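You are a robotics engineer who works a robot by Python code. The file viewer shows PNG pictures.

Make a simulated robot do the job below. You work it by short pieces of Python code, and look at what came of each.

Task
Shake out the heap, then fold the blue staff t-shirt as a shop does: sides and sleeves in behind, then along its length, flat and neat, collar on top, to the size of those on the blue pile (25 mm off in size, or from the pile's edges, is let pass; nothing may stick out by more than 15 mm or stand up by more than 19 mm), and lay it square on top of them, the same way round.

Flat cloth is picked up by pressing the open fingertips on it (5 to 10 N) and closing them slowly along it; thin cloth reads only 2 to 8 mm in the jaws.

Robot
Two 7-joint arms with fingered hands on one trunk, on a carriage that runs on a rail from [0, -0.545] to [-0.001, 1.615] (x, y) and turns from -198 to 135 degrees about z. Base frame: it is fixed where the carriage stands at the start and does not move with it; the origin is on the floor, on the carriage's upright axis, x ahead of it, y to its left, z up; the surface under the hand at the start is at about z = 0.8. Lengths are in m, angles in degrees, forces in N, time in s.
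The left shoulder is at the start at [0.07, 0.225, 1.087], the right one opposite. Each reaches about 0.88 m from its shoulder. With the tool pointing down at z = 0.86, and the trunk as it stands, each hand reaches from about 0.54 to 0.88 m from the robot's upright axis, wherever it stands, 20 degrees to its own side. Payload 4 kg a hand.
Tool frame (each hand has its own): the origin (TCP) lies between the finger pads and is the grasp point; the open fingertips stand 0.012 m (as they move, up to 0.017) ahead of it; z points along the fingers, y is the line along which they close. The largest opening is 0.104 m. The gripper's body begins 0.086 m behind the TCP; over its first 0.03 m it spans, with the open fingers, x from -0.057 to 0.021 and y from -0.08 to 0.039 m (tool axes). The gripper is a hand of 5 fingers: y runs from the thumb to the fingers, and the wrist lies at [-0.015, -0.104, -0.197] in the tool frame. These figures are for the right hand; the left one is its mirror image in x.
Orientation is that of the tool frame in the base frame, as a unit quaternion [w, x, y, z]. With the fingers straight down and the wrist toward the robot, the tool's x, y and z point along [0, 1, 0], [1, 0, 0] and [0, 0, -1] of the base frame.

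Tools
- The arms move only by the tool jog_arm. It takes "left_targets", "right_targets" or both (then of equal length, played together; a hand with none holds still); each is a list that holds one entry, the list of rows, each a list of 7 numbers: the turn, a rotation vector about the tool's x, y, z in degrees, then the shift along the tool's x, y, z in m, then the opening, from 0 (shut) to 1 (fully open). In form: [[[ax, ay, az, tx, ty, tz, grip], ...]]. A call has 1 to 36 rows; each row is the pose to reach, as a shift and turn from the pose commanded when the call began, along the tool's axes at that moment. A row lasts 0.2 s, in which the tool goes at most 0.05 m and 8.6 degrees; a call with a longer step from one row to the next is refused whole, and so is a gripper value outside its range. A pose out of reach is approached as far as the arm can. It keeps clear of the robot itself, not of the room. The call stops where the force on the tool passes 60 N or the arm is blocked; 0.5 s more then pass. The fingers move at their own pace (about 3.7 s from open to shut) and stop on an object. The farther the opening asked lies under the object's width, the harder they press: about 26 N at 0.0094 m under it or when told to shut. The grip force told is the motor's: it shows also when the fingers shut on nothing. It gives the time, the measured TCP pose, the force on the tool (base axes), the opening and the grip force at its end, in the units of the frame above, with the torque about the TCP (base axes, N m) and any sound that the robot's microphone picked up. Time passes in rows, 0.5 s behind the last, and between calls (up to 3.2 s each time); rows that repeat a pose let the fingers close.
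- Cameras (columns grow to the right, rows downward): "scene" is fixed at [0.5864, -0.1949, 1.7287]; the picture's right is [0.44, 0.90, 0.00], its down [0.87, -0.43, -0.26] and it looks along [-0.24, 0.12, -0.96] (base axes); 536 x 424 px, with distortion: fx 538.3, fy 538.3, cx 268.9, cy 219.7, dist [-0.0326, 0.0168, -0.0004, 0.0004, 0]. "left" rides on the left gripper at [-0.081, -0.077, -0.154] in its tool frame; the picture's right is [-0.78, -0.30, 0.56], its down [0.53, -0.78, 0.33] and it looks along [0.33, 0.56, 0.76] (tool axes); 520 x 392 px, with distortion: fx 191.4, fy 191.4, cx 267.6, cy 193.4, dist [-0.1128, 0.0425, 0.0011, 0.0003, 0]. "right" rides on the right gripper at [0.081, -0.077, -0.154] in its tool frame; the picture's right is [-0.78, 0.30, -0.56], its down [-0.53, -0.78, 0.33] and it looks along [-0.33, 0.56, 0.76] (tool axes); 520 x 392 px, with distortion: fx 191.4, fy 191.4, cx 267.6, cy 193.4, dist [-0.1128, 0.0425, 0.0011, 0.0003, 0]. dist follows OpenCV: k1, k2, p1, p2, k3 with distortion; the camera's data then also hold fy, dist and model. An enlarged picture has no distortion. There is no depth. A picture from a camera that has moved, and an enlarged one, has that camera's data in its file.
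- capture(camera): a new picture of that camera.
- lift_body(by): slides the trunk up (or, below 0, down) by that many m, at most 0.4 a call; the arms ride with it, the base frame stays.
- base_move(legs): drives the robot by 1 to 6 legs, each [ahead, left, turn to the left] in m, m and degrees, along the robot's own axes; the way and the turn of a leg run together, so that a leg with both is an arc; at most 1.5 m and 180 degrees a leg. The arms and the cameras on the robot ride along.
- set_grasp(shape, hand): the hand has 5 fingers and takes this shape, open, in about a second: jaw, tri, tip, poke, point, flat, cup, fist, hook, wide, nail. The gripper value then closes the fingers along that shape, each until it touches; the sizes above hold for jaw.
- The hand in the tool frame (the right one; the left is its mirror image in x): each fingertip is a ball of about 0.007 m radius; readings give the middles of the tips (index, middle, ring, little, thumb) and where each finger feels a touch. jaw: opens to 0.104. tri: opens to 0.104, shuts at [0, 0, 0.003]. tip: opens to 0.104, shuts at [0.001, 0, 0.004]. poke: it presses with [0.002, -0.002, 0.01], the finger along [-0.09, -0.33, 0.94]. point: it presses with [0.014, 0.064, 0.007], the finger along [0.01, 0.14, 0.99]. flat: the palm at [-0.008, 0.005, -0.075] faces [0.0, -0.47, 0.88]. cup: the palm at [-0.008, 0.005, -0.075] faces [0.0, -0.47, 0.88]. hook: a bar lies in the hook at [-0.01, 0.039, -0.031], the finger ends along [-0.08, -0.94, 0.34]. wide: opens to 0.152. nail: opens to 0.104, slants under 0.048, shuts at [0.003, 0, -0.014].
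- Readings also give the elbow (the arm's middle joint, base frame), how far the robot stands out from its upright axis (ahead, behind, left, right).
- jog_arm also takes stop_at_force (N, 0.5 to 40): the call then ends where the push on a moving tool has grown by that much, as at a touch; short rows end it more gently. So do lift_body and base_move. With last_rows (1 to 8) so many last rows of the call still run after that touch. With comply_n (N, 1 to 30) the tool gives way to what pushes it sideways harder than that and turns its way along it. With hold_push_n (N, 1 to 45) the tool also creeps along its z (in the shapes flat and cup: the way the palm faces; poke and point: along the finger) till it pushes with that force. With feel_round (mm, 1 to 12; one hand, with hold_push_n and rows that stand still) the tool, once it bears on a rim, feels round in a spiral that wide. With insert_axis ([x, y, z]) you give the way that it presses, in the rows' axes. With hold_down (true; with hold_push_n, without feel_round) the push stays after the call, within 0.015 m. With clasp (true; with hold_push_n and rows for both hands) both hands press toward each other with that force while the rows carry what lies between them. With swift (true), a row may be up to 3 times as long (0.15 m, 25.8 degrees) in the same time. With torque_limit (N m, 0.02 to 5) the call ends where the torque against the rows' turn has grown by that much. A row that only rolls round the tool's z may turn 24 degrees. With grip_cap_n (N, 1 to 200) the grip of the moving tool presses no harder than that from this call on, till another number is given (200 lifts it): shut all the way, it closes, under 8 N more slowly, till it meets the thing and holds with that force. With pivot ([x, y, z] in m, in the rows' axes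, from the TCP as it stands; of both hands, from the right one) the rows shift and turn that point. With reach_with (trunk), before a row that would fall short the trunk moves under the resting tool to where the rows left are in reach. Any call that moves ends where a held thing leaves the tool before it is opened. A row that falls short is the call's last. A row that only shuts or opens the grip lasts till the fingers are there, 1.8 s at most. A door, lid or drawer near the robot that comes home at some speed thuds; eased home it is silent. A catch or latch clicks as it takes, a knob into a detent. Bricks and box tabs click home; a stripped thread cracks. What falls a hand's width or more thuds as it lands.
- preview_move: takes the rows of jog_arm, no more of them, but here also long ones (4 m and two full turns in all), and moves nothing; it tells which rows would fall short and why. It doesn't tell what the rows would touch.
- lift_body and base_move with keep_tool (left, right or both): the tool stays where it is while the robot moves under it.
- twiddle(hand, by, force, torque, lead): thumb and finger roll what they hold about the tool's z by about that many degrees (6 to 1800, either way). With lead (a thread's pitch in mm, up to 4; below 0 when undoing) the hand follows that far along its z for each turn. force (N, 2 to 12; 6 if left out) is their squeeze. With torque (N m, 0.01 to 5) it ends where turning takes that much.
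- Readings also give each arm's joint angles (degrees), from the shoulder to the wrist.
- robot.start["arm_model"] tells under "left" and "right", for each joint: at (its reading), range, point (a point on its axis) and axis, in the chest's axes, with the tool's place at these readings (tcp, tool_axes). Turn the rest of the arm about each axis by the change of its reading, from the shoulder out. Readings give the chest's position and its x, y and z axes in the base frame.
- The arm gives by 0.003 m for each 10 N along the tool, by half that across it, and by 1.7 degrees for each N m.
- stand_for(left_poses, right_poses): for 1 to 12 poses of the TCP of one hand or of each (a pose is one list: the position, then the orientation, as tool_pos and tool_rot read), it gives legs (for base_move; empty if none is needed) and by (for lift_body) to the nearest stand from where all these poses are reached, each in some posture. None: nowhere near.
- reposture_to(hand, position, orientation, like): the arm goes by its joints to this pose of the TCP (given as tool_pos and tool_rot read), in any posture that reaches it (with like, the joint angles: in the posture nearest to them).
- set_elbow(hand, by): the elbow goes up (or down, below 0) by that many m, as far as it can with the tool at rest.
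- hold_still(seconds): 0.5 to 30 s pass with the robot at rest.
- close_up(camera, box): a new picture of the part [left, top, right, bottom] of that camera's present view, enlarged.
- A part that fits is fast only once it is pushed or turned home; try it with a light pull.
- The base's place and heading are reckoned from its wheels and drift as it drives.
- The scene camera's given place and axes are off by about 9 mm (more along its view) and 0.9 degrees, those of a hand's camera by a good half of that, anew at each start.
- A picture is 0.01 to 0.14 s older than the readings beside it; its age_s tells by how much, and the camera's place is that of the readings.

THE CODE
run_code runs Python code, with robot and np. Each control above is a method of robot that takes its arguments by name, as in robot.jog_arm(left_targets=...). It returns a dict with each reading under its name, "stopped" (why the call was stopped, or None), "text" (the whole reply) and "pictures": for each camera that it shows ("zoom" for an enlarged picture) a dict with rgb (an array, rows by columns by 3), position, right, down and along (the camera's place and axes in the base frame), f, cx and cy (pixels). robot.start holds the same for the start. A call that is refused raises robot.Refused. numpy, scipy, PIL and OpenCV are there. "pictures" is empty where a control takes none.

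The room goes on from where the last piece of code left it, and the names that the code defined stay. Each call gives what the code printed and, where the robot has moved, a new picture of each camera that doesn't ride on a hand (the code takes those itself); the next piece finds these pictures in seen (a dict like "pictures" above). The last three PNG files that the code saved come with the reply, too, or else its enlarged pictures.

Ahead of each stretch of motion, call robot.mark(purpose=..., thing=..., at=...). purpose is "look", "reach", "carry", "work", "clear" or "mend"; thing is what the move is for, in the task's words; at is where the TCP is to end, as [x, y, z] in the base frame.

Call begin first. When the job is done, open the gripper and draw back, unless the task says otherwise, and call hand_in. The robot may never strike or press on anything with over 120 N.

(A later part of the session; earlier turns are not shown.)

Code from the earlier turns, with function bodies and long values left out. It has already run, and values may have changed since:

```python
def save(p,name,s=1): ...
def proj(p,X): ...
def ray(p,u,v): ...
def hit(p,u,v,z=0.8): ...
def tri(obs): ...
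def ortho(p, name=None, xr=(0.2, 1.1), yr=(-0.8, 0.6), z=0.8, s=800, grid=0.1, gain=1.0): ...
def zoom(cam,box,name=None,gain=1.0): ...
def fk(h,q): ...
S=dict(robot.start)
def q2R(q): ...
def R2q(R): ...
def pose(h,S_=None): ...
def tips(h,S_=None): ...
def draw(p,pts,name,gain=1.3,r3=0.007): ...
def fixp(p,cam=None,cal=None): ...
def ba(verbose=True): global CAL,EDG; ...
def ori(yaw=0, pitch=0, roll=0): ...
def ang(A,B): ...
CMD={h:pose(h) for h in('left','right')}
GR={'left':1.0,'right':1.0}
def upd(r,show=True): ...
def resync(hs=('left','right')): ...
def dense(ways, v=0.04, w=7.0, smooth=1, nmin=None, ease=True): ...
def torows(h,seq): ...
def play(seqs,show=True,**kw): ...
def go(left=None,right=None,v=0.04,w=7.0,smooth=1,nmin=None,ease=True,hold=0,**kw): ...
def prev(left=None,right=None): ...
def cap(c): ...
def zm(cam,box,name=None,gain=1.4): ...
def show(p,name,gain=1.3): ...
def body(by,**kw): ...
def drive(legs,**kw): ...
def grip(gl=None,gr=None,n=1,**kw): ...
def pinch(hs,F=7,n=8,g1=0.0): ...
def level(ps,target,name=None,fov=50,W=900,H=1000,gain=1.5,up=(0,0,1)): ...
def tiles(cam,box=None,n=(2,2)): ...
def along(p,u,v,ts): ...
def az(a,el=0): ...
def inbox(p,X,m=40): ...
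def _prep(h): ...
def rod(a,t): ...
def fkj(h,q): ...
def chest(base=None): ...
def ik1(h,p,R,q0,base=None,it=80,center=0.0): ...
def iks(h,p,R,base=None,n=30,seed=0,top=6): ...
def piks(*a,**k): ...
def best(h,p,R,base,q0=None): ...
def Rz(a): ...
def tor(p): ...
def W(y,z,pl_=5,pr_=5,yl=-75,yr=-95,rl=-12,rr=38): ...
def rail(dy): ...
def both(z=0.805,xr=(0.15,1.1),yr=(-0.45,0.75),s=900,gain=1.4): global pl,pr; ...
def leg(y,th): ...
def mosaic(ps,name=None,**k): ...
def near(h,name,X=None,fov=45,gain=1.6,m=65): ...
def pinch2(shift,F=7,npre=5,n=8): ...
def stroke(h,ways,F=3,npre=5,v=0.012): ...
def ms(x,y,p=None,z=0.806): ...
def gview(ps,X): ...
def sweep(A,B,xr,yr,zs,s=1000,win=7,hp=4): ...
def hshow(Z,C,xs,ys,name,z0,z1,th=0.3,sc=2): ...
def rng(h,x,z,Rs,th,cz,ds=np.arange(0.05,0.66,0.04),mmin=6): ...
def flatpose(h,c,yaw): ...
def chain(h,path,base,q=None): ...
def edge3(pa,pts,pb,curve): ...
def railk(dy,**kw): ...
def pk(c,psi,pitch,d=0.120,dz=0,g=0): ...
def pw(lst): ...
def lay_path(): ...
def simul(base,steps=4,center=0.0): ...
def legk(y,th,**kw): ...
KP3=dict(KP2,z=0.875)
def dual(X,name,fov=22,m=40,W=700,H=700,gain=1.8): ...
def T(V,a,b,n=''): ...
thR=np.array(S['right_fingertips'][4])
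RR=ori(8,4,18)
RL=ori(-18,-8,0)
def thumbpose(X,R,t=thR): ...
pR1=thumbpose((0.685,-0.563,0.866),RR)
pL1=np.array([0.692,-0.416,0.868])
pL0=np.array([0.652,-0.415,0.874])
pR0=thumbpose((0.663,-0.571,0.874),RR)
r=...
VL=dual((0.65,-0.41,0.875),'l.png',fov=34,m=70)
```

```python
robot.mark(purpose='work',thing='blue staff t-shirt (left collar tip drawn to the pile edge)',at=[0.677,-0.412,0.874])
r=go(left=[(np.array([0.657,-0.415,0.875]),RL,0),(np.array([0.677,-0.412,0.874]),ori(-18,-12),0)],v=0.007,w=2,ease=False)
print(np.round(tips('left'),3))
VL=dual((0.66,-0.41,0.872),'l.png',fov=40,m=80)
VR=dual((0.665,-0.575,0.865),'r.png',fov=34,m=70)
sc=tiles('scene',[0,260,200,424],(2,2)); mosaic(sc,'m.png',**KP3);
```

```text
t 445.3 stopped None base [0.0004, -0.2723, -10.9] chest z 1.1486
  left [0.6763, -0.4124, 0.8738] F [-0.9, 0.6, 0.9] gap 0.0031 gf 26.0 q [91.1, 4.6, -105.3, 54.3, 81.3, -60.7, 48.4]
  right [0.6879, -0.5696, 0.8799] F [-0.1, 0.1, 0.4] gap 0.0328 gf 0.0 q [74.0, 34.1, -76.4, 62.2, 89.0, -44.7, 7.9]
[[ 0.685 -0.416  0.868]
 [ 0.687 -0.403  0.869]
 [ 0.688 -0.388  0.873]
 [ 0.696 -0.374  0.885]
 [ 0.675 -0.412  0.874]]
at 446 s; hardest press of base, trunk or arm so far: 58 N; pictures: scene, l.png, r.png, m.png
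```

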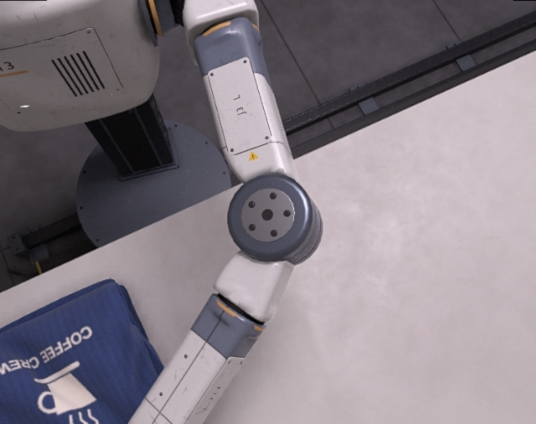

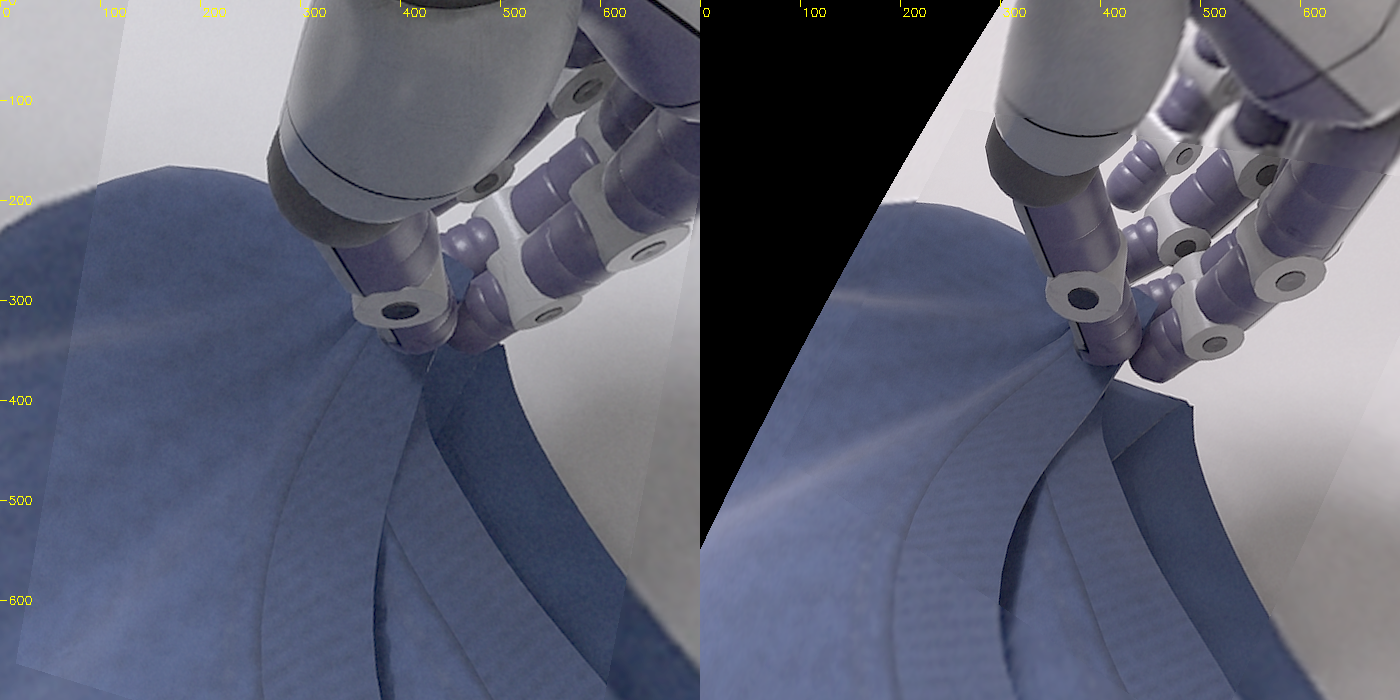

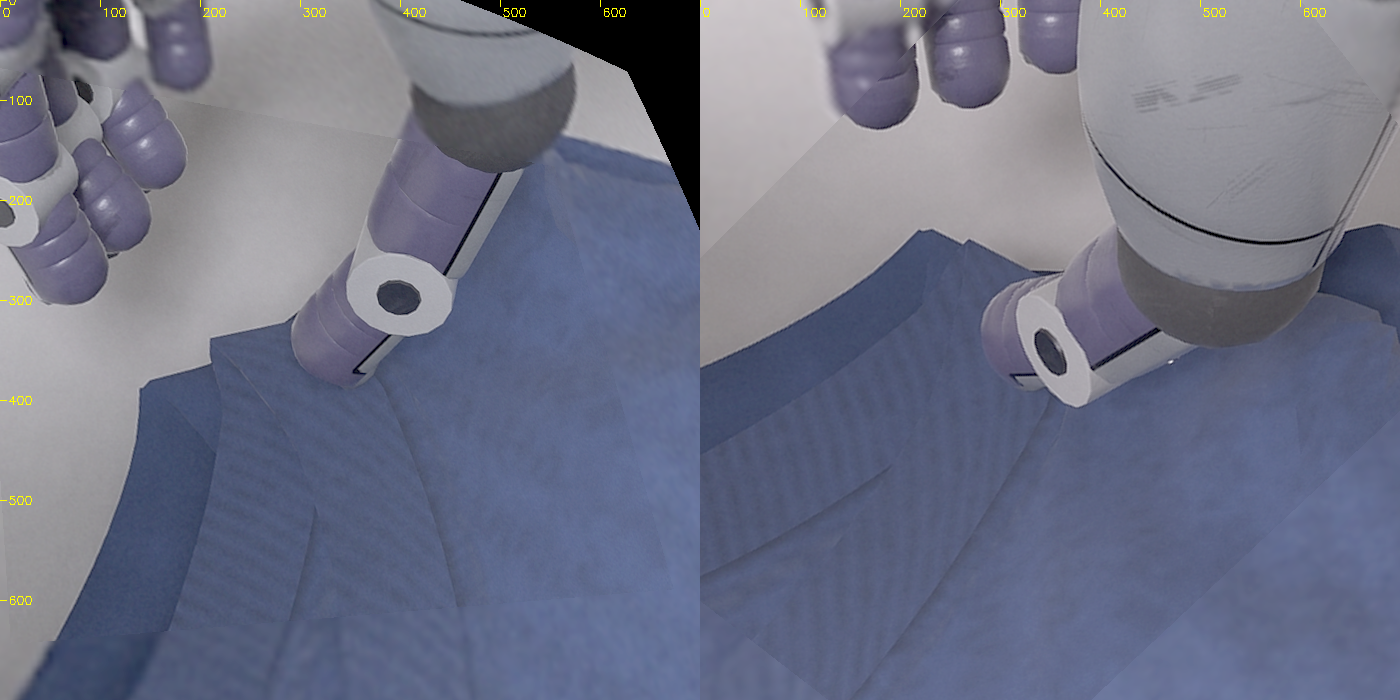

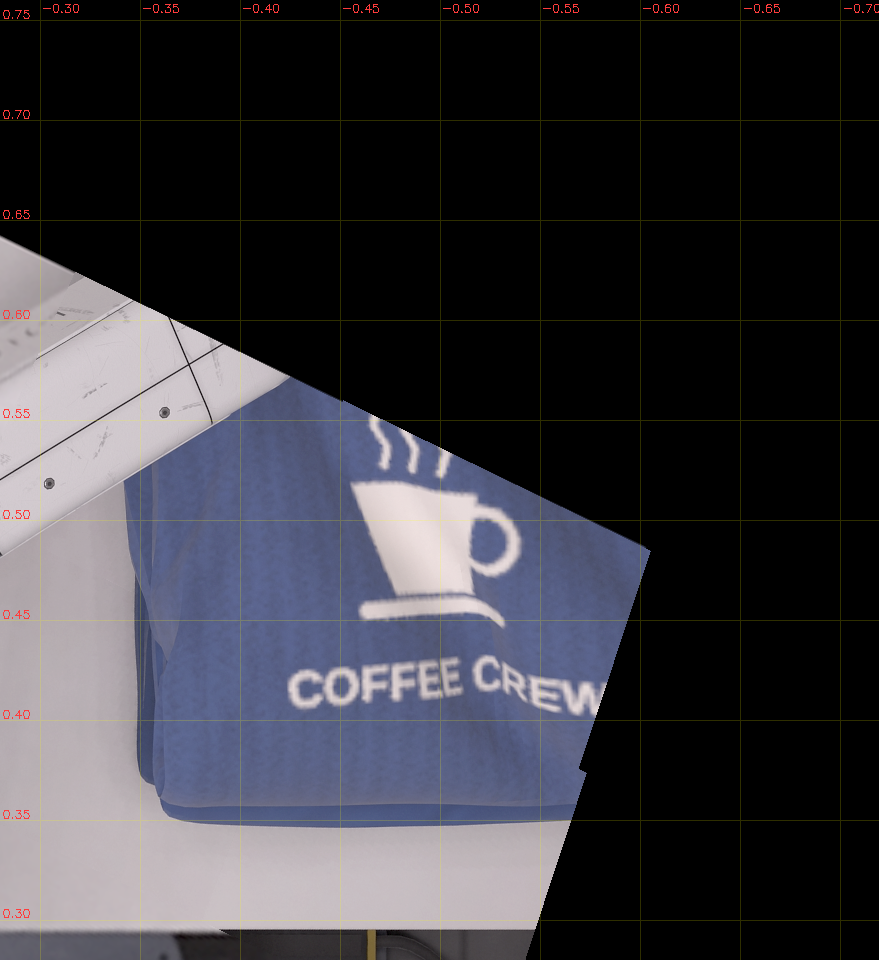

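```python
T(VR,(211,339),(266,240),'R tip');T(VR,(148,382),(225,231),'pile tip');T(VR,(316,508),(192,464),'V')
A=tiles('left',[150,150,520,392],(3,2)); B=tiles('right',[0,150,370,392],(3,2))
Z,C,xs,ys=sweep(A,B,(0.52,0.73),(-0.68,-0.32),np.arange(0.835,0.915,0.001))
hshow(Z,C,xs,ys,'h.png',0.845,0.91,sc=3)
show(A[0],'l.png'); show(B[0],'r.png')
```

```text
R tip [ 0.6906 -0.5674  0.8594] 0.1
pile tip [ 0.7041 -0.5615  0.8406] 0.0
V [ 0.6547 -0.5459  0.8633] 0.5
at 446 s; hardest press of base, trunk or arm so far: 58 N; pictures: h.png, l.png, r.png
```

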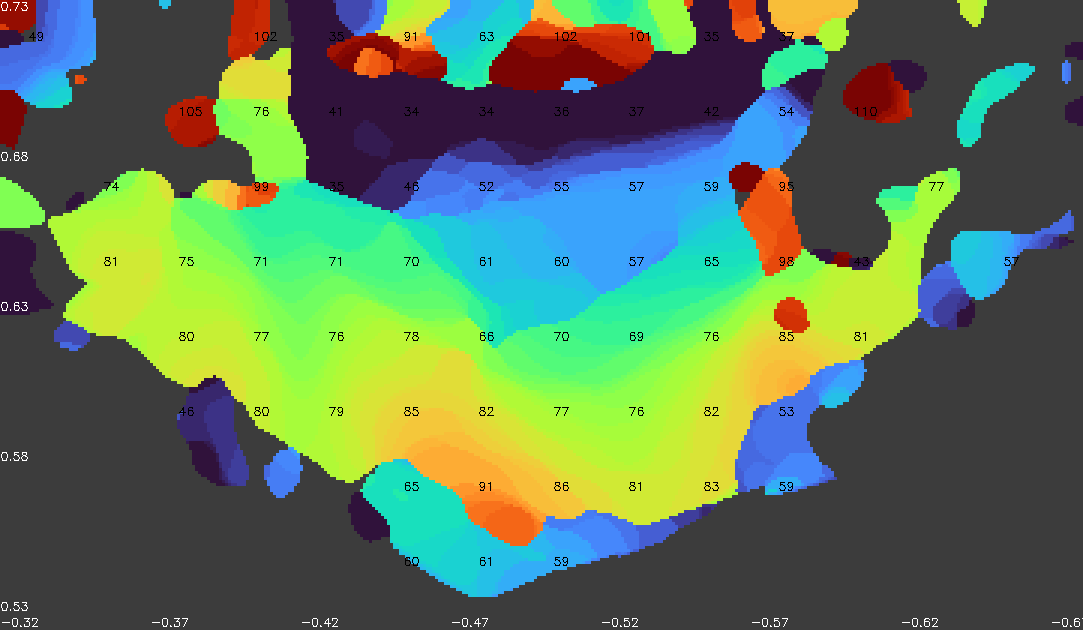

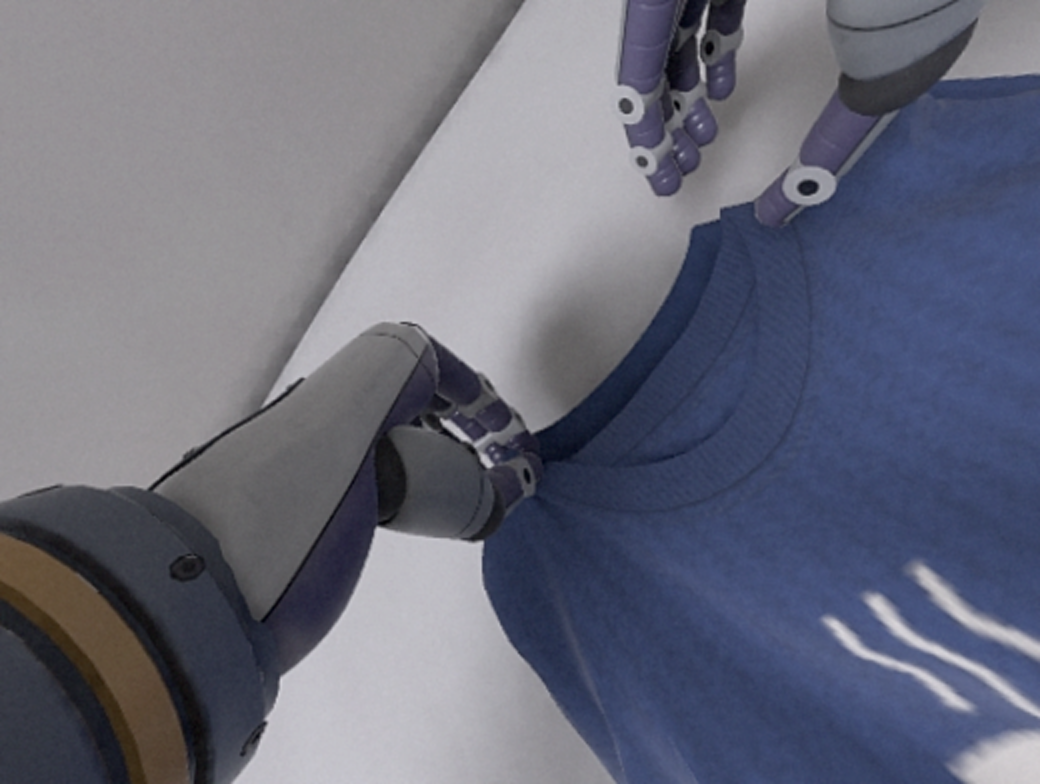

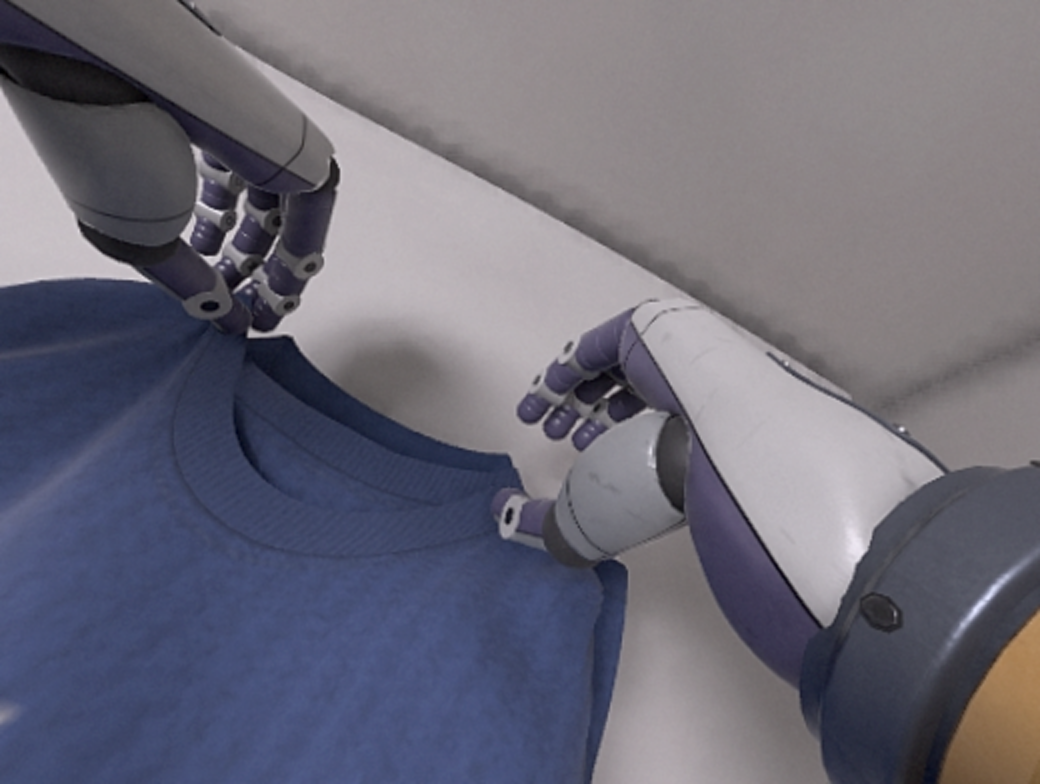

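```python
p,R=CMD['right']
robot.mark(purpose='work',thing='blue staff t-shirt (right collar tip slid to the pile edge)',at=[0.706,-0.565,0.872])
seq={'right':[(p+np.array([0.001*(i+1),0,0]),R,.32) for i in range(4)]+[(p+[0.004,0,0],R,.32)]*2+[(p+np.array([0.004+0.014*(i+1)/5,0.001*(i+1)/5,0]),R,.32) for i in range(5)]+[(p+[0.018,0.001,0],R,.32)]}
r=play(seq,hold_push_n=4.5)
print(np.round(tips('right'),3),S['right_touch'])
VR=dual((0.675,-0.575,0.865),'r.png',fov=34,m=70)
sc=tiles('scene',[0,260,200,424],(2,2)); mosaic(sc,'m.png',**KP3);
```

```text
t 448.2 stopped None base [0.0004, -0.2723, -10.9] chest z 1.1486
  left [0.6751, -0.4124, 0.8744] F [-0.3, 0.6, 0.4] gap 0.0031 gf 26.0 q [91.2, 4.7, -105.4, 54.6, 81.2, -60.7, 48.7]
  right [0.705, -0.5653, 0.8736] F [-2.1, -0.1, 3.8] gap 0.0325 gf 0.1 q [73.8, 29.9, -75.3, 55.3, 90.4, -45.2, 3.8]
[[ 0.728 -0.555  0.873]
 [ 0.731 -0.571  0.868]
 [ 0.733 -0.588  0.867]
 [ 0.737 -0.606  0.874]
 [ 0.681 -0.567  0.871]] [None, None, None, None, [0.0031, -0.036, 0.0128]]
at 448 s; hardest press of base, trunk or arm so far: 58 N; pictures: scene, r.png, m.png
```

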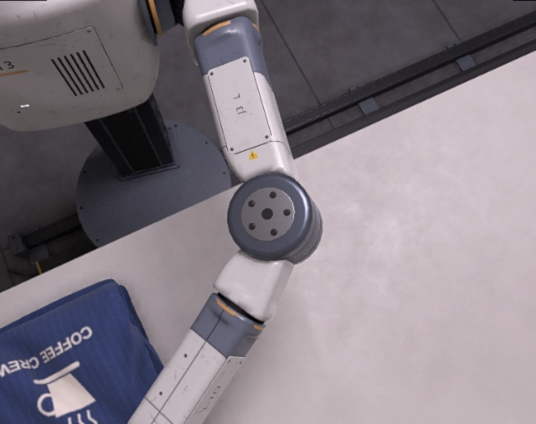

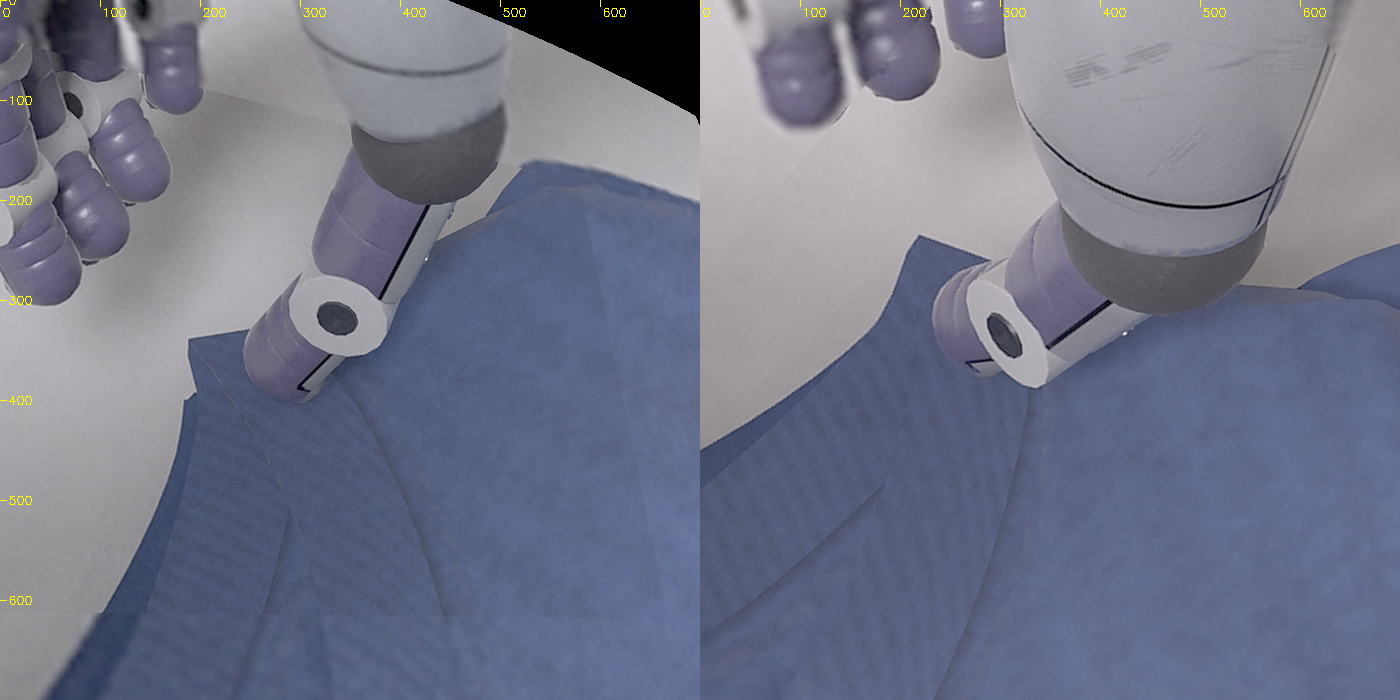

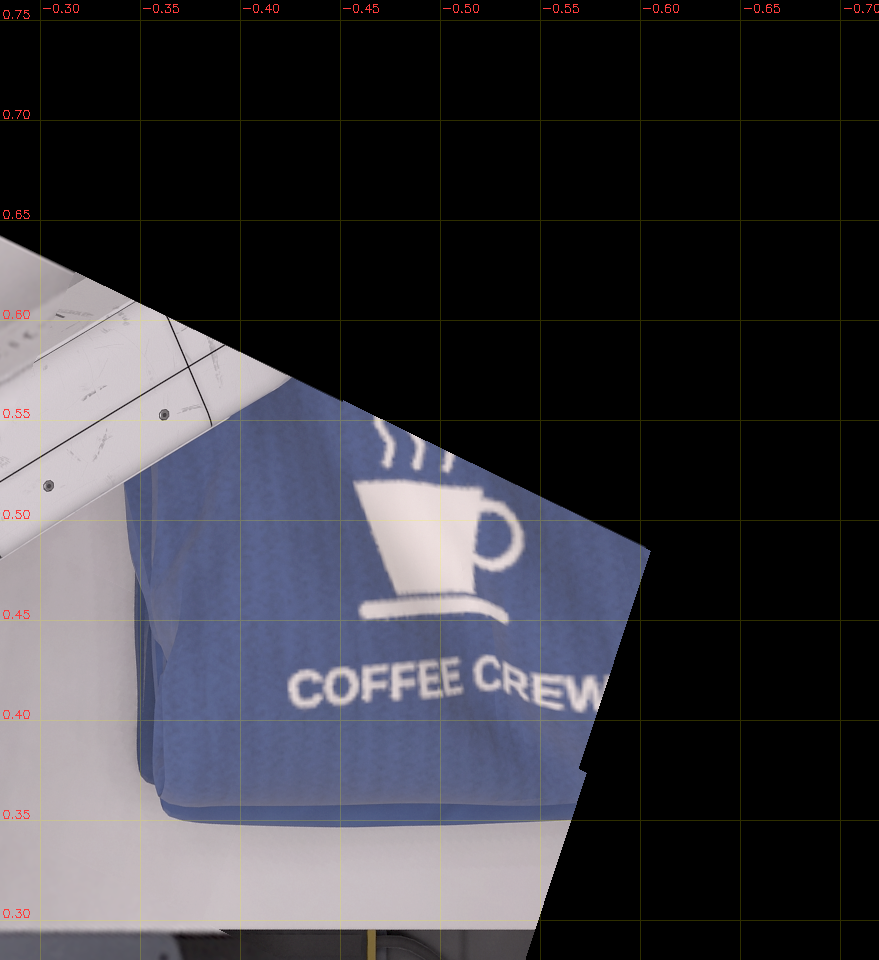

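```python
T(VR,(189,340),(220,235),'R tip');T(VR,(290,511),(184,484),'V')
VL=dual((0.675,-0.41,0.872),'l.png',fov=24,m=50)
print(S['left_fingertips'],S['left_touch'])
```

```text
R tip [ 0.7047 -0.5637  0.8575] 0.1
V [ 0.6661 -0.5439  0.8616] 0.3
[[-0.0008, 0.0105, 0.0035], [0.0122, 0.008, 0.0035], [0.027, 0.0036, 0.0], [0.043, 0.0045, -0.0124], [0.0001, -0.0017, 0.0]] [[-0.0051, 0.0119, 0.0122], None, None, None, None]
at 448 s; hardest press of base, trunk or arm so far: 58 N; pictures: l.png
```

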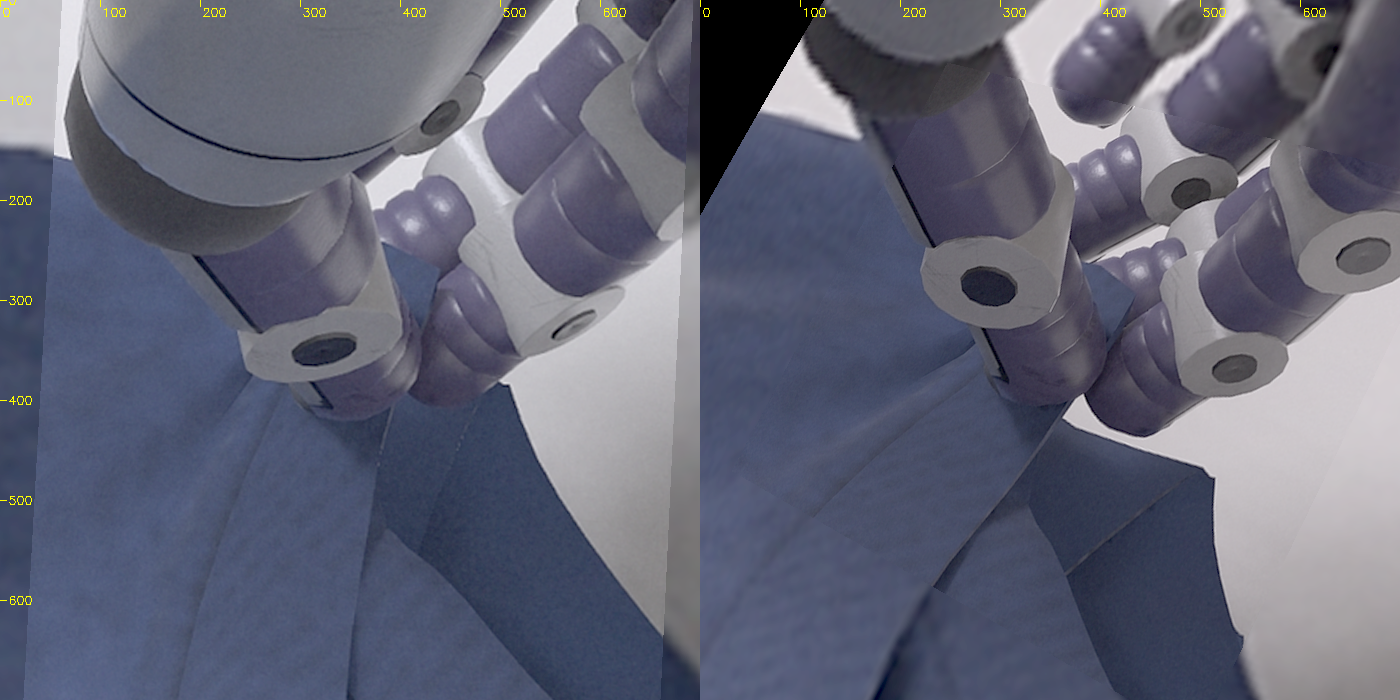

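```python
def camat(h,p,R):
    c=cap(h); p0,R0=pose(h); D=R@R0.T
    d=dict(c); d['position']=p+D@(c['position']-p0)
    for k in('right','down','along'): d[k]=D@c[k]
    return d
corn=np.array([[0.35,-0.35,0.87],[0.35,-0.65,0.87],[0.69,-0.65,0.87],[0.69,-0.35,0.87],[0.52,-0.5,0.88]])
for x,z,pt,yl,yr,yw in[(0.46,1.06,-15,-0.34,-0.65,0),(0.42,1.06,-15,-0.34,-0.65,0),(0.45,1.08,-25,-0.34,-0.65,0),(0.42,1.10,-15,-0.32,-0.66,0)]:
    print(x,z,pt)
    for h,y in(('left',yl),('right',yr)):
        c=camat(h,np.array([x,y,z]),ori(yw,pt)); print(h,np.round(c['position'],2),np.round(proj(c,corn)).tolist())
        m,q,el=best(h,np.array([x,y,z]),ori(yw,pt),(-0.272,-10.9,1.148),np.array(S[h+'_joint angles'])); print('   ',np.round(m,1),np.round(q),np.round(el,2))
```

```text
0.46 1.06 -15
left [ 0.43 -0.42  1.23] [[348.0, 281.0], [608.0, 184.0], [388.0, 36.0], [263.0, 134.0], [371.0, 150.0]]
    28.0 [118.  23. -98. 109.  93. -87.  95.] [ 0.41 -0.    1.3 ]
right [ 0.43 -0.58  1.22] [[-100.0, 183.0], [185.0, 282.0], [271.0, 132.0], [144.0, 32.0], [161.0, 148.0]]
    28.3 [103.  61. -84. 105.  89. -87.  33.] [ 0.14 -0.82  1.19]
0.42 1.06 -15
left [ 0.39 -0.42  1.23] [[336.0, 259.0], [555.0, 158.0], [374.0, 25.0], [256.0, 121.0], [358.0, 132.0]]
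    28.2 [121.  22. -98. 115.  96. -87. 102.] [ 0.41 -0.01  1.31]
right [ 0.39 -0.58  1.22] [[-37.0, 155.0], [198.0, 260.0], [279.0, 120.0], [158.0, 21.0], [176.0, 131.0]]
    26.9 [103.  67. -83. 112.  90. -88.  35.] [ 0.11 -0.83  1.19]
0.45 1.08 -25
left [ 0.45 -0.42  1.25] [[336.0, 252.0], [519.0, 161.0], [374.0, 11.0], [250.0, 116.0], [356.0, 132.0]]
    25.6 [118.  23. -96. 102. 104. -89.  89.] [ 0.41 -0.01  1.3 ]
right [ 0.45 -0.58  1.24] [[5.0, 160.0], [198.0, 253.0], [285.0, 114.0], [158.0, 6.0], [177.0, 130.0]]
    21.1 [111.  56. -91.  97.  97. -94.  30.] [ 0.16 -0.81  1.22]
0.42 1.1 -15
left [ 0.39 -0.4   1.27] [[348.0, 251.0], [544.0, 158.0], [382.0, 35.0], [270.0, 123.0], [367.0, 135.0]]
    25.9 [125.  26. -96. 114. 101. -89.  97.] [0.39 0.01 1.33]
right [ 0.39 -0.59  1.26] [[-9.0, 161.0], [190.0, 254.0], [267.0, 125.0], [155.0, 35.0], [170.0, 136.0]]
    23.3 [110.  66. -84. 108.  94. -92.  33.] [ 0.11 -0.83  1.2 ]
at 448 s; hardest press of base, trunk or arm so far: 58 N; pictures: none, as the robot has not moved
```

```python
resync(('right',))
pR,RR=CMD['right']; RL=CMD['left'][1]
robot.mark(purpose='clear',thing='blue staff t-shirt (collar tips)',at=[0.695,-0.416,0.91])
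r=go(left=[(np.array([0.680,-0.412,0.870]),RL,0),(np.array([0.692,-0.416,0.870]),RL,.22),(np.array([0.693,-0.416,0.871]),RL,.24),(np.array([0.700,-0.416,0.91]),ori(-18,-8),.3)],
     right=[(pR+[0,-0.001,0.006],RR,.32),(pR+[0,-0.003,0.018],RR,.32),(pR+[-0.002,-0.006,0.03],RR,.32),(pR+[-0.008,-0.012,0.055],ori(6,0,12),.32)],v=0.008,w=3,smooth=0,ease=False,nmin=12)
VL=dual((0.675,-0.40,0.868),'l.png',fov=34,m=65)
```

```text
t 451.2 stopped None base [0.0004, -0.2723, -10.9] chest z 1.1501
  left [0.6995, -0.4165, 0.9106] F [0.0, 0.8, 0.5] gap 0.0302 gf 0.0 q [93.8, 4.1, -105.0, 52.1, 81.4, -59.5, 47.0]
  right [0.6981, -0.5772, 0.9264] F [0.0, 0.2, 0.0] gap 0.0338 gf 0.0 q [81.0, 31.3, -78.4, 60.2, 83.2, -53.4, 14.0]
at 451 s; hardest press of base, trunk or arm so far: 58 N; pictures: scene, l.png
```

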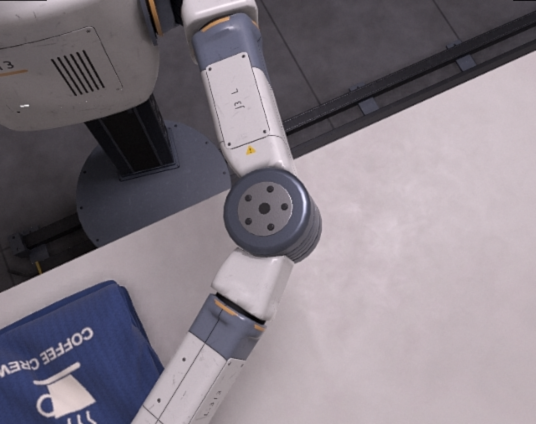

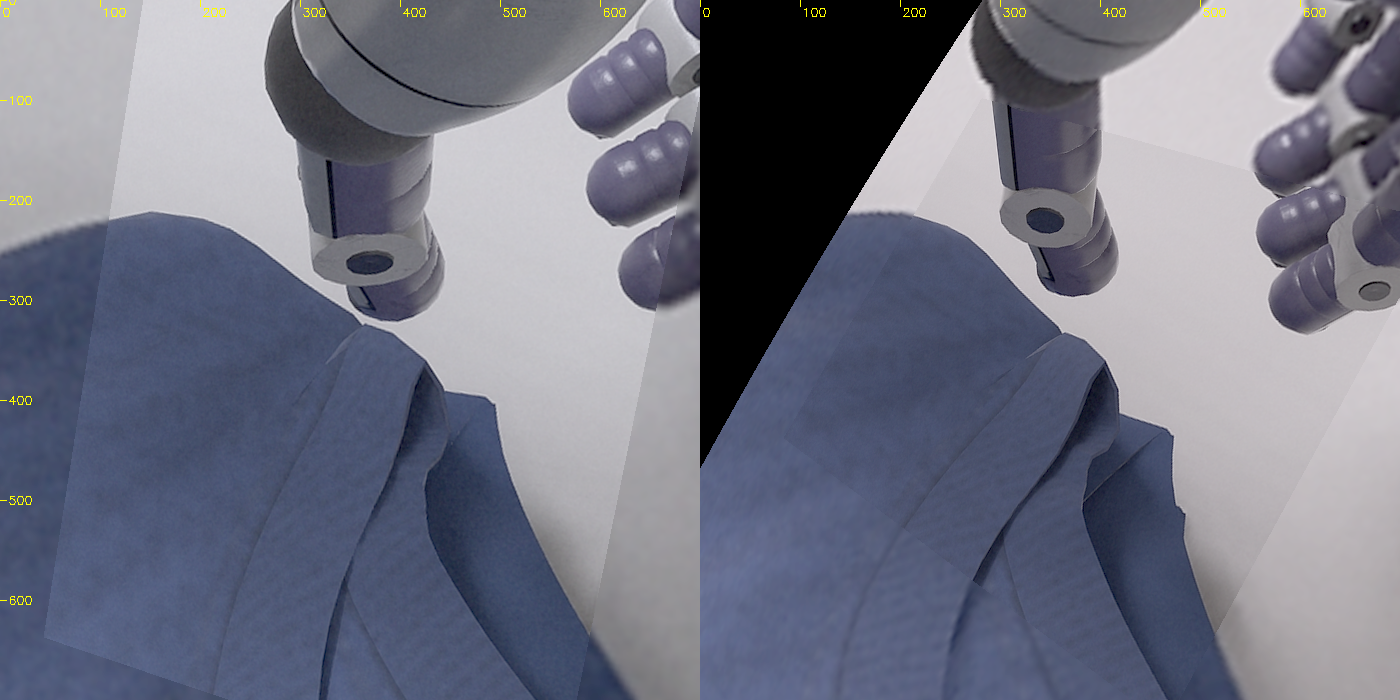

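```python
T(VL,(425,360),(404,362),'L tip top');T(VL,(447,420),(418,412),'L tip far');T(VL,(428,500),(385,500),'back');T(VL,(364,324),(364,333),'seam')
robot.mark(purpose='reach',thing='blue staff t-shirt (over it, to pat it flat)',at=[0.44,-0.36,1.09])
r=go(left=[(np.array([0.62,-0.39,0.99]),ori(-10,-12),.5),(np.array([0.44,-0.36,1.09]),ori(-3,-22),.9)],right=[(np.array([0.62,-0.605,0.99]),ori(3,-10,4),.5),(np.array([0.44,-0.63,1.09]),ori(3,-22),.9)],v=0.035,w=5,stop_at_force=None) if False else go(left=[(np.array([0.62,-0.39,0.99]),ori(-10,-12),.5),(np.array([0.44,-0.36,1.09]),ori(-3,-22),.9)],right=[(np.array([0.62,-0.605,0.99]),ori(3,-10,4),.5),(np.array([0.44,-0.63,1.09]),ori(3,-22),.9)],v=0.035,w=5)
print(S['right_elbow'])
def survey(tag=''):
    global A,B,Z,C,xs,ys
    bx={}
    for h in('left','right'):
        c=cap(h); uv=proj(c,np.array([[0.32,-0.33,0.87],[0.32,-0.67,0.87],[0.73,-0.67,0.87],[0.73,-0.33,0.87]])); bx[h]=[max(0,uv[:,0].min()),max(0,uv[:,1].min()),min(520,uv[:,0].max()),min(392,uv[:,1].max())]
    A=tiles('left',bx['left'],(3,3)); B=tiles('right',bx['right'],(3,3))
    Z,C,xs,ys=sweep(A,B,(0.32,0.73),(-0.68,-0.32),np.arange(0.835,0.915,0.001))
    hshow(Z,C,xs,ys,'h.png',0.845,0.91,sc=3)
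    mosaic(A,'l.png',**KP3); mosaic(B,'r.png',**KP3)
survey()
```

```text
L tip top [ 0.6835 -0.4125  0.8762] 0.4
L tip far [ 0.6819 -0.4238  0.8726] 0.1
back [ 0.674  -0.4296  0.8485] 1.5
seam [ 0.68   -0.3968  0.8684] 0.3
t 454.1 stopped None base [0.0004, -0.2723, -10.9] chest z 1.1476
  left [0.4391, -0.3601, 1.0898] F [0.2, 0.8, 1.0] gap 0.0952 gf 0.1 q [119.3, 19.4, -95.0, 101.9, 102.9, -89.3, 89.3]
  right [0.4407, -0.6304, 1.086] F [0.2, 0.3, -0.4] gap 0.0931 gf 0.2 q [103.3, 56.9, -79.5, 101.9, 93.5, -96.9, 31.9]
[0.166, -0.809, 1.198]
at 454 s; hardest press of base, trunk or arm so far: 58 N; pictures: scene, h.png, l.png, r.png
```

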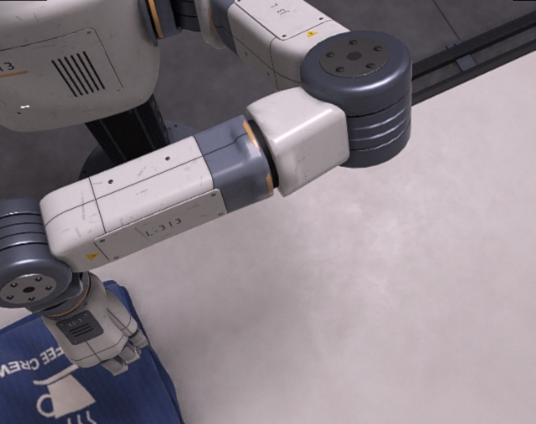

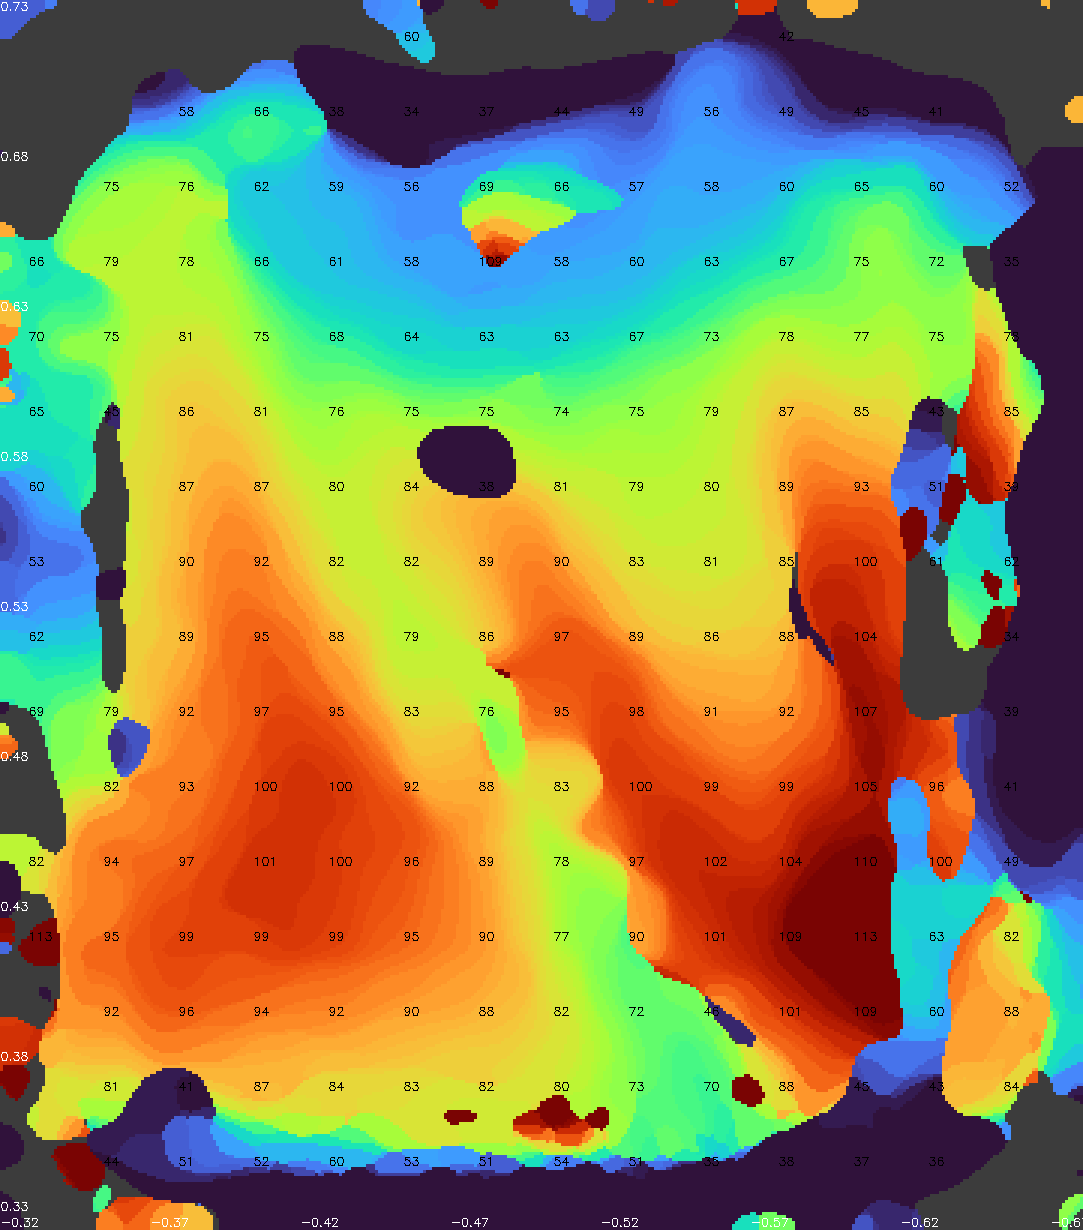

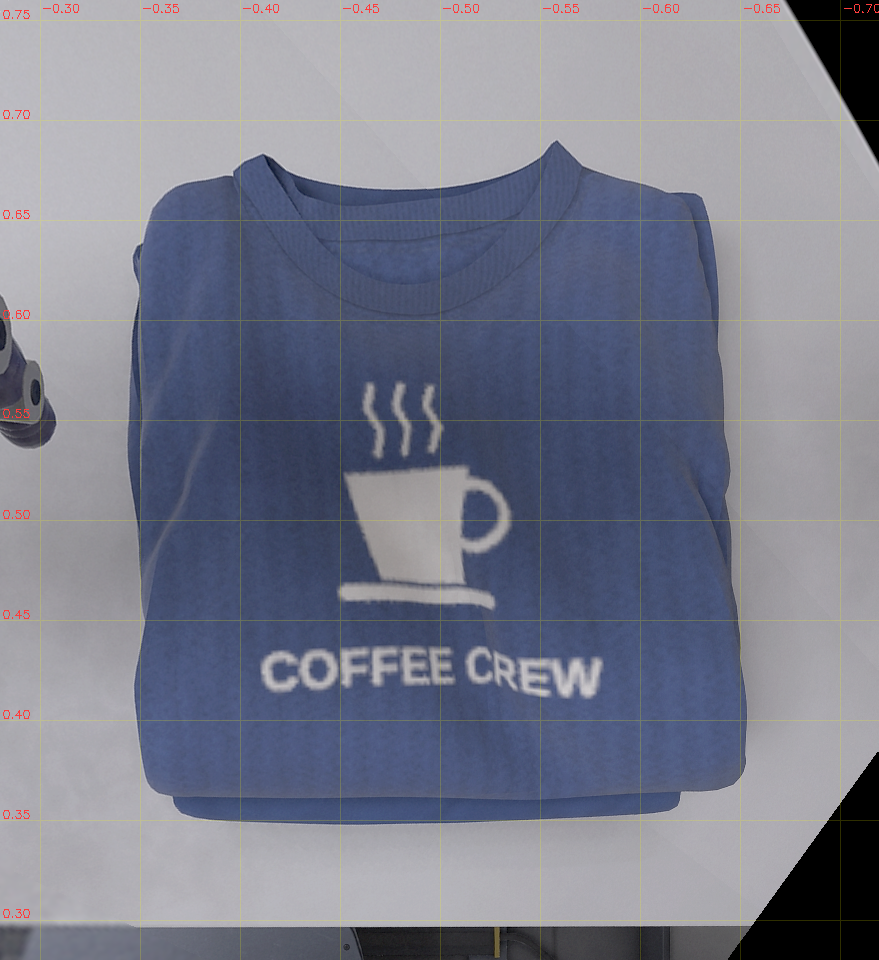

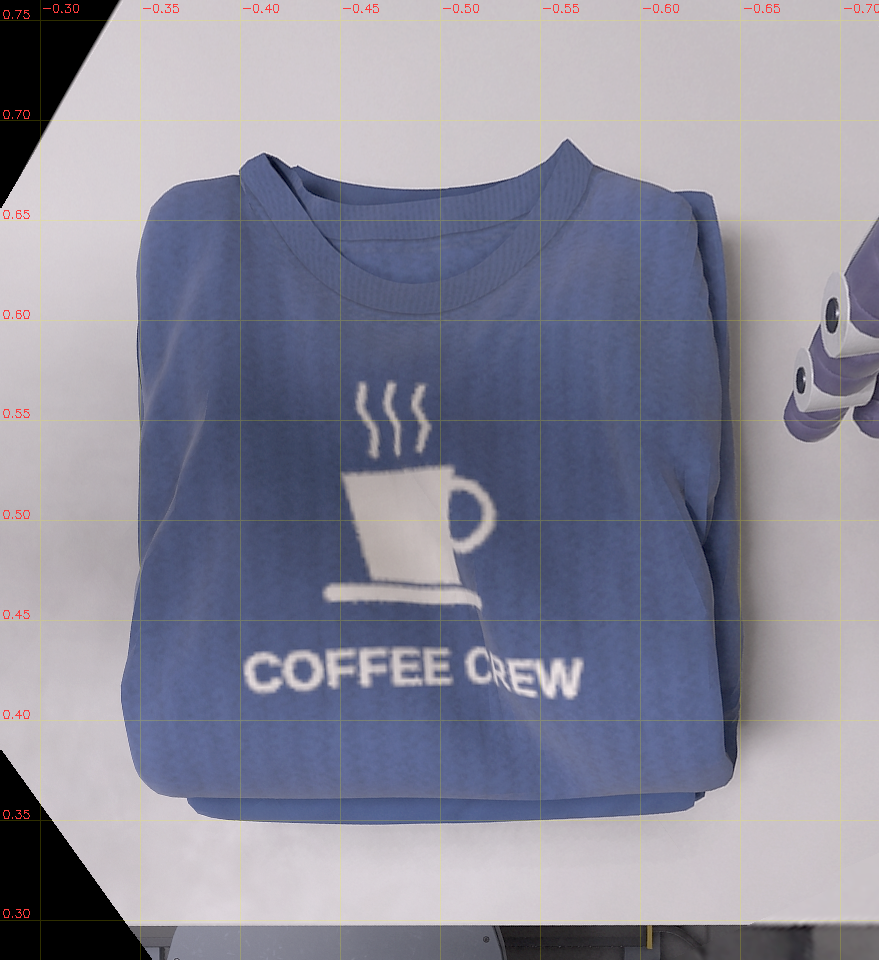

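```python
def view(h,X,name,fov=40,m=70,W=800,H=1000,up=(1,0,0),gain=1.8,n=(1,2)):
    p=cap(h); X=np.array(X); uv=proj(p,X)
    box=[max(0,uv[0]-m),max(0,uv[1]-m),min(p['rgb'].shape[1],uv[0]+m),min(p['rgb'].shape[0],uv[1]+m)]
    ts=tiles(h,box,(2,2))
    return level(ts,X,name,fov=fov,W=W,H=H,gain=gain,up=up)
V1=view('right',(0.50,-0.63,0.875),'r.png',fov=55,m=110,W=600,H=1200)
V2=view('left',(0.50,-0.36,0.875),'l.png',fov=55,m=110,W=600,H=1200)
print(V1['position'],V2['position'])
```

```text
[ 0.42573294 -0.55568364  1.25015196] [ 0.42362308 -0.44419953  1.26036266]
at 454 s; hardest press of base, trunk or arm so far: 58 N; pictures: r.png, l.png
```

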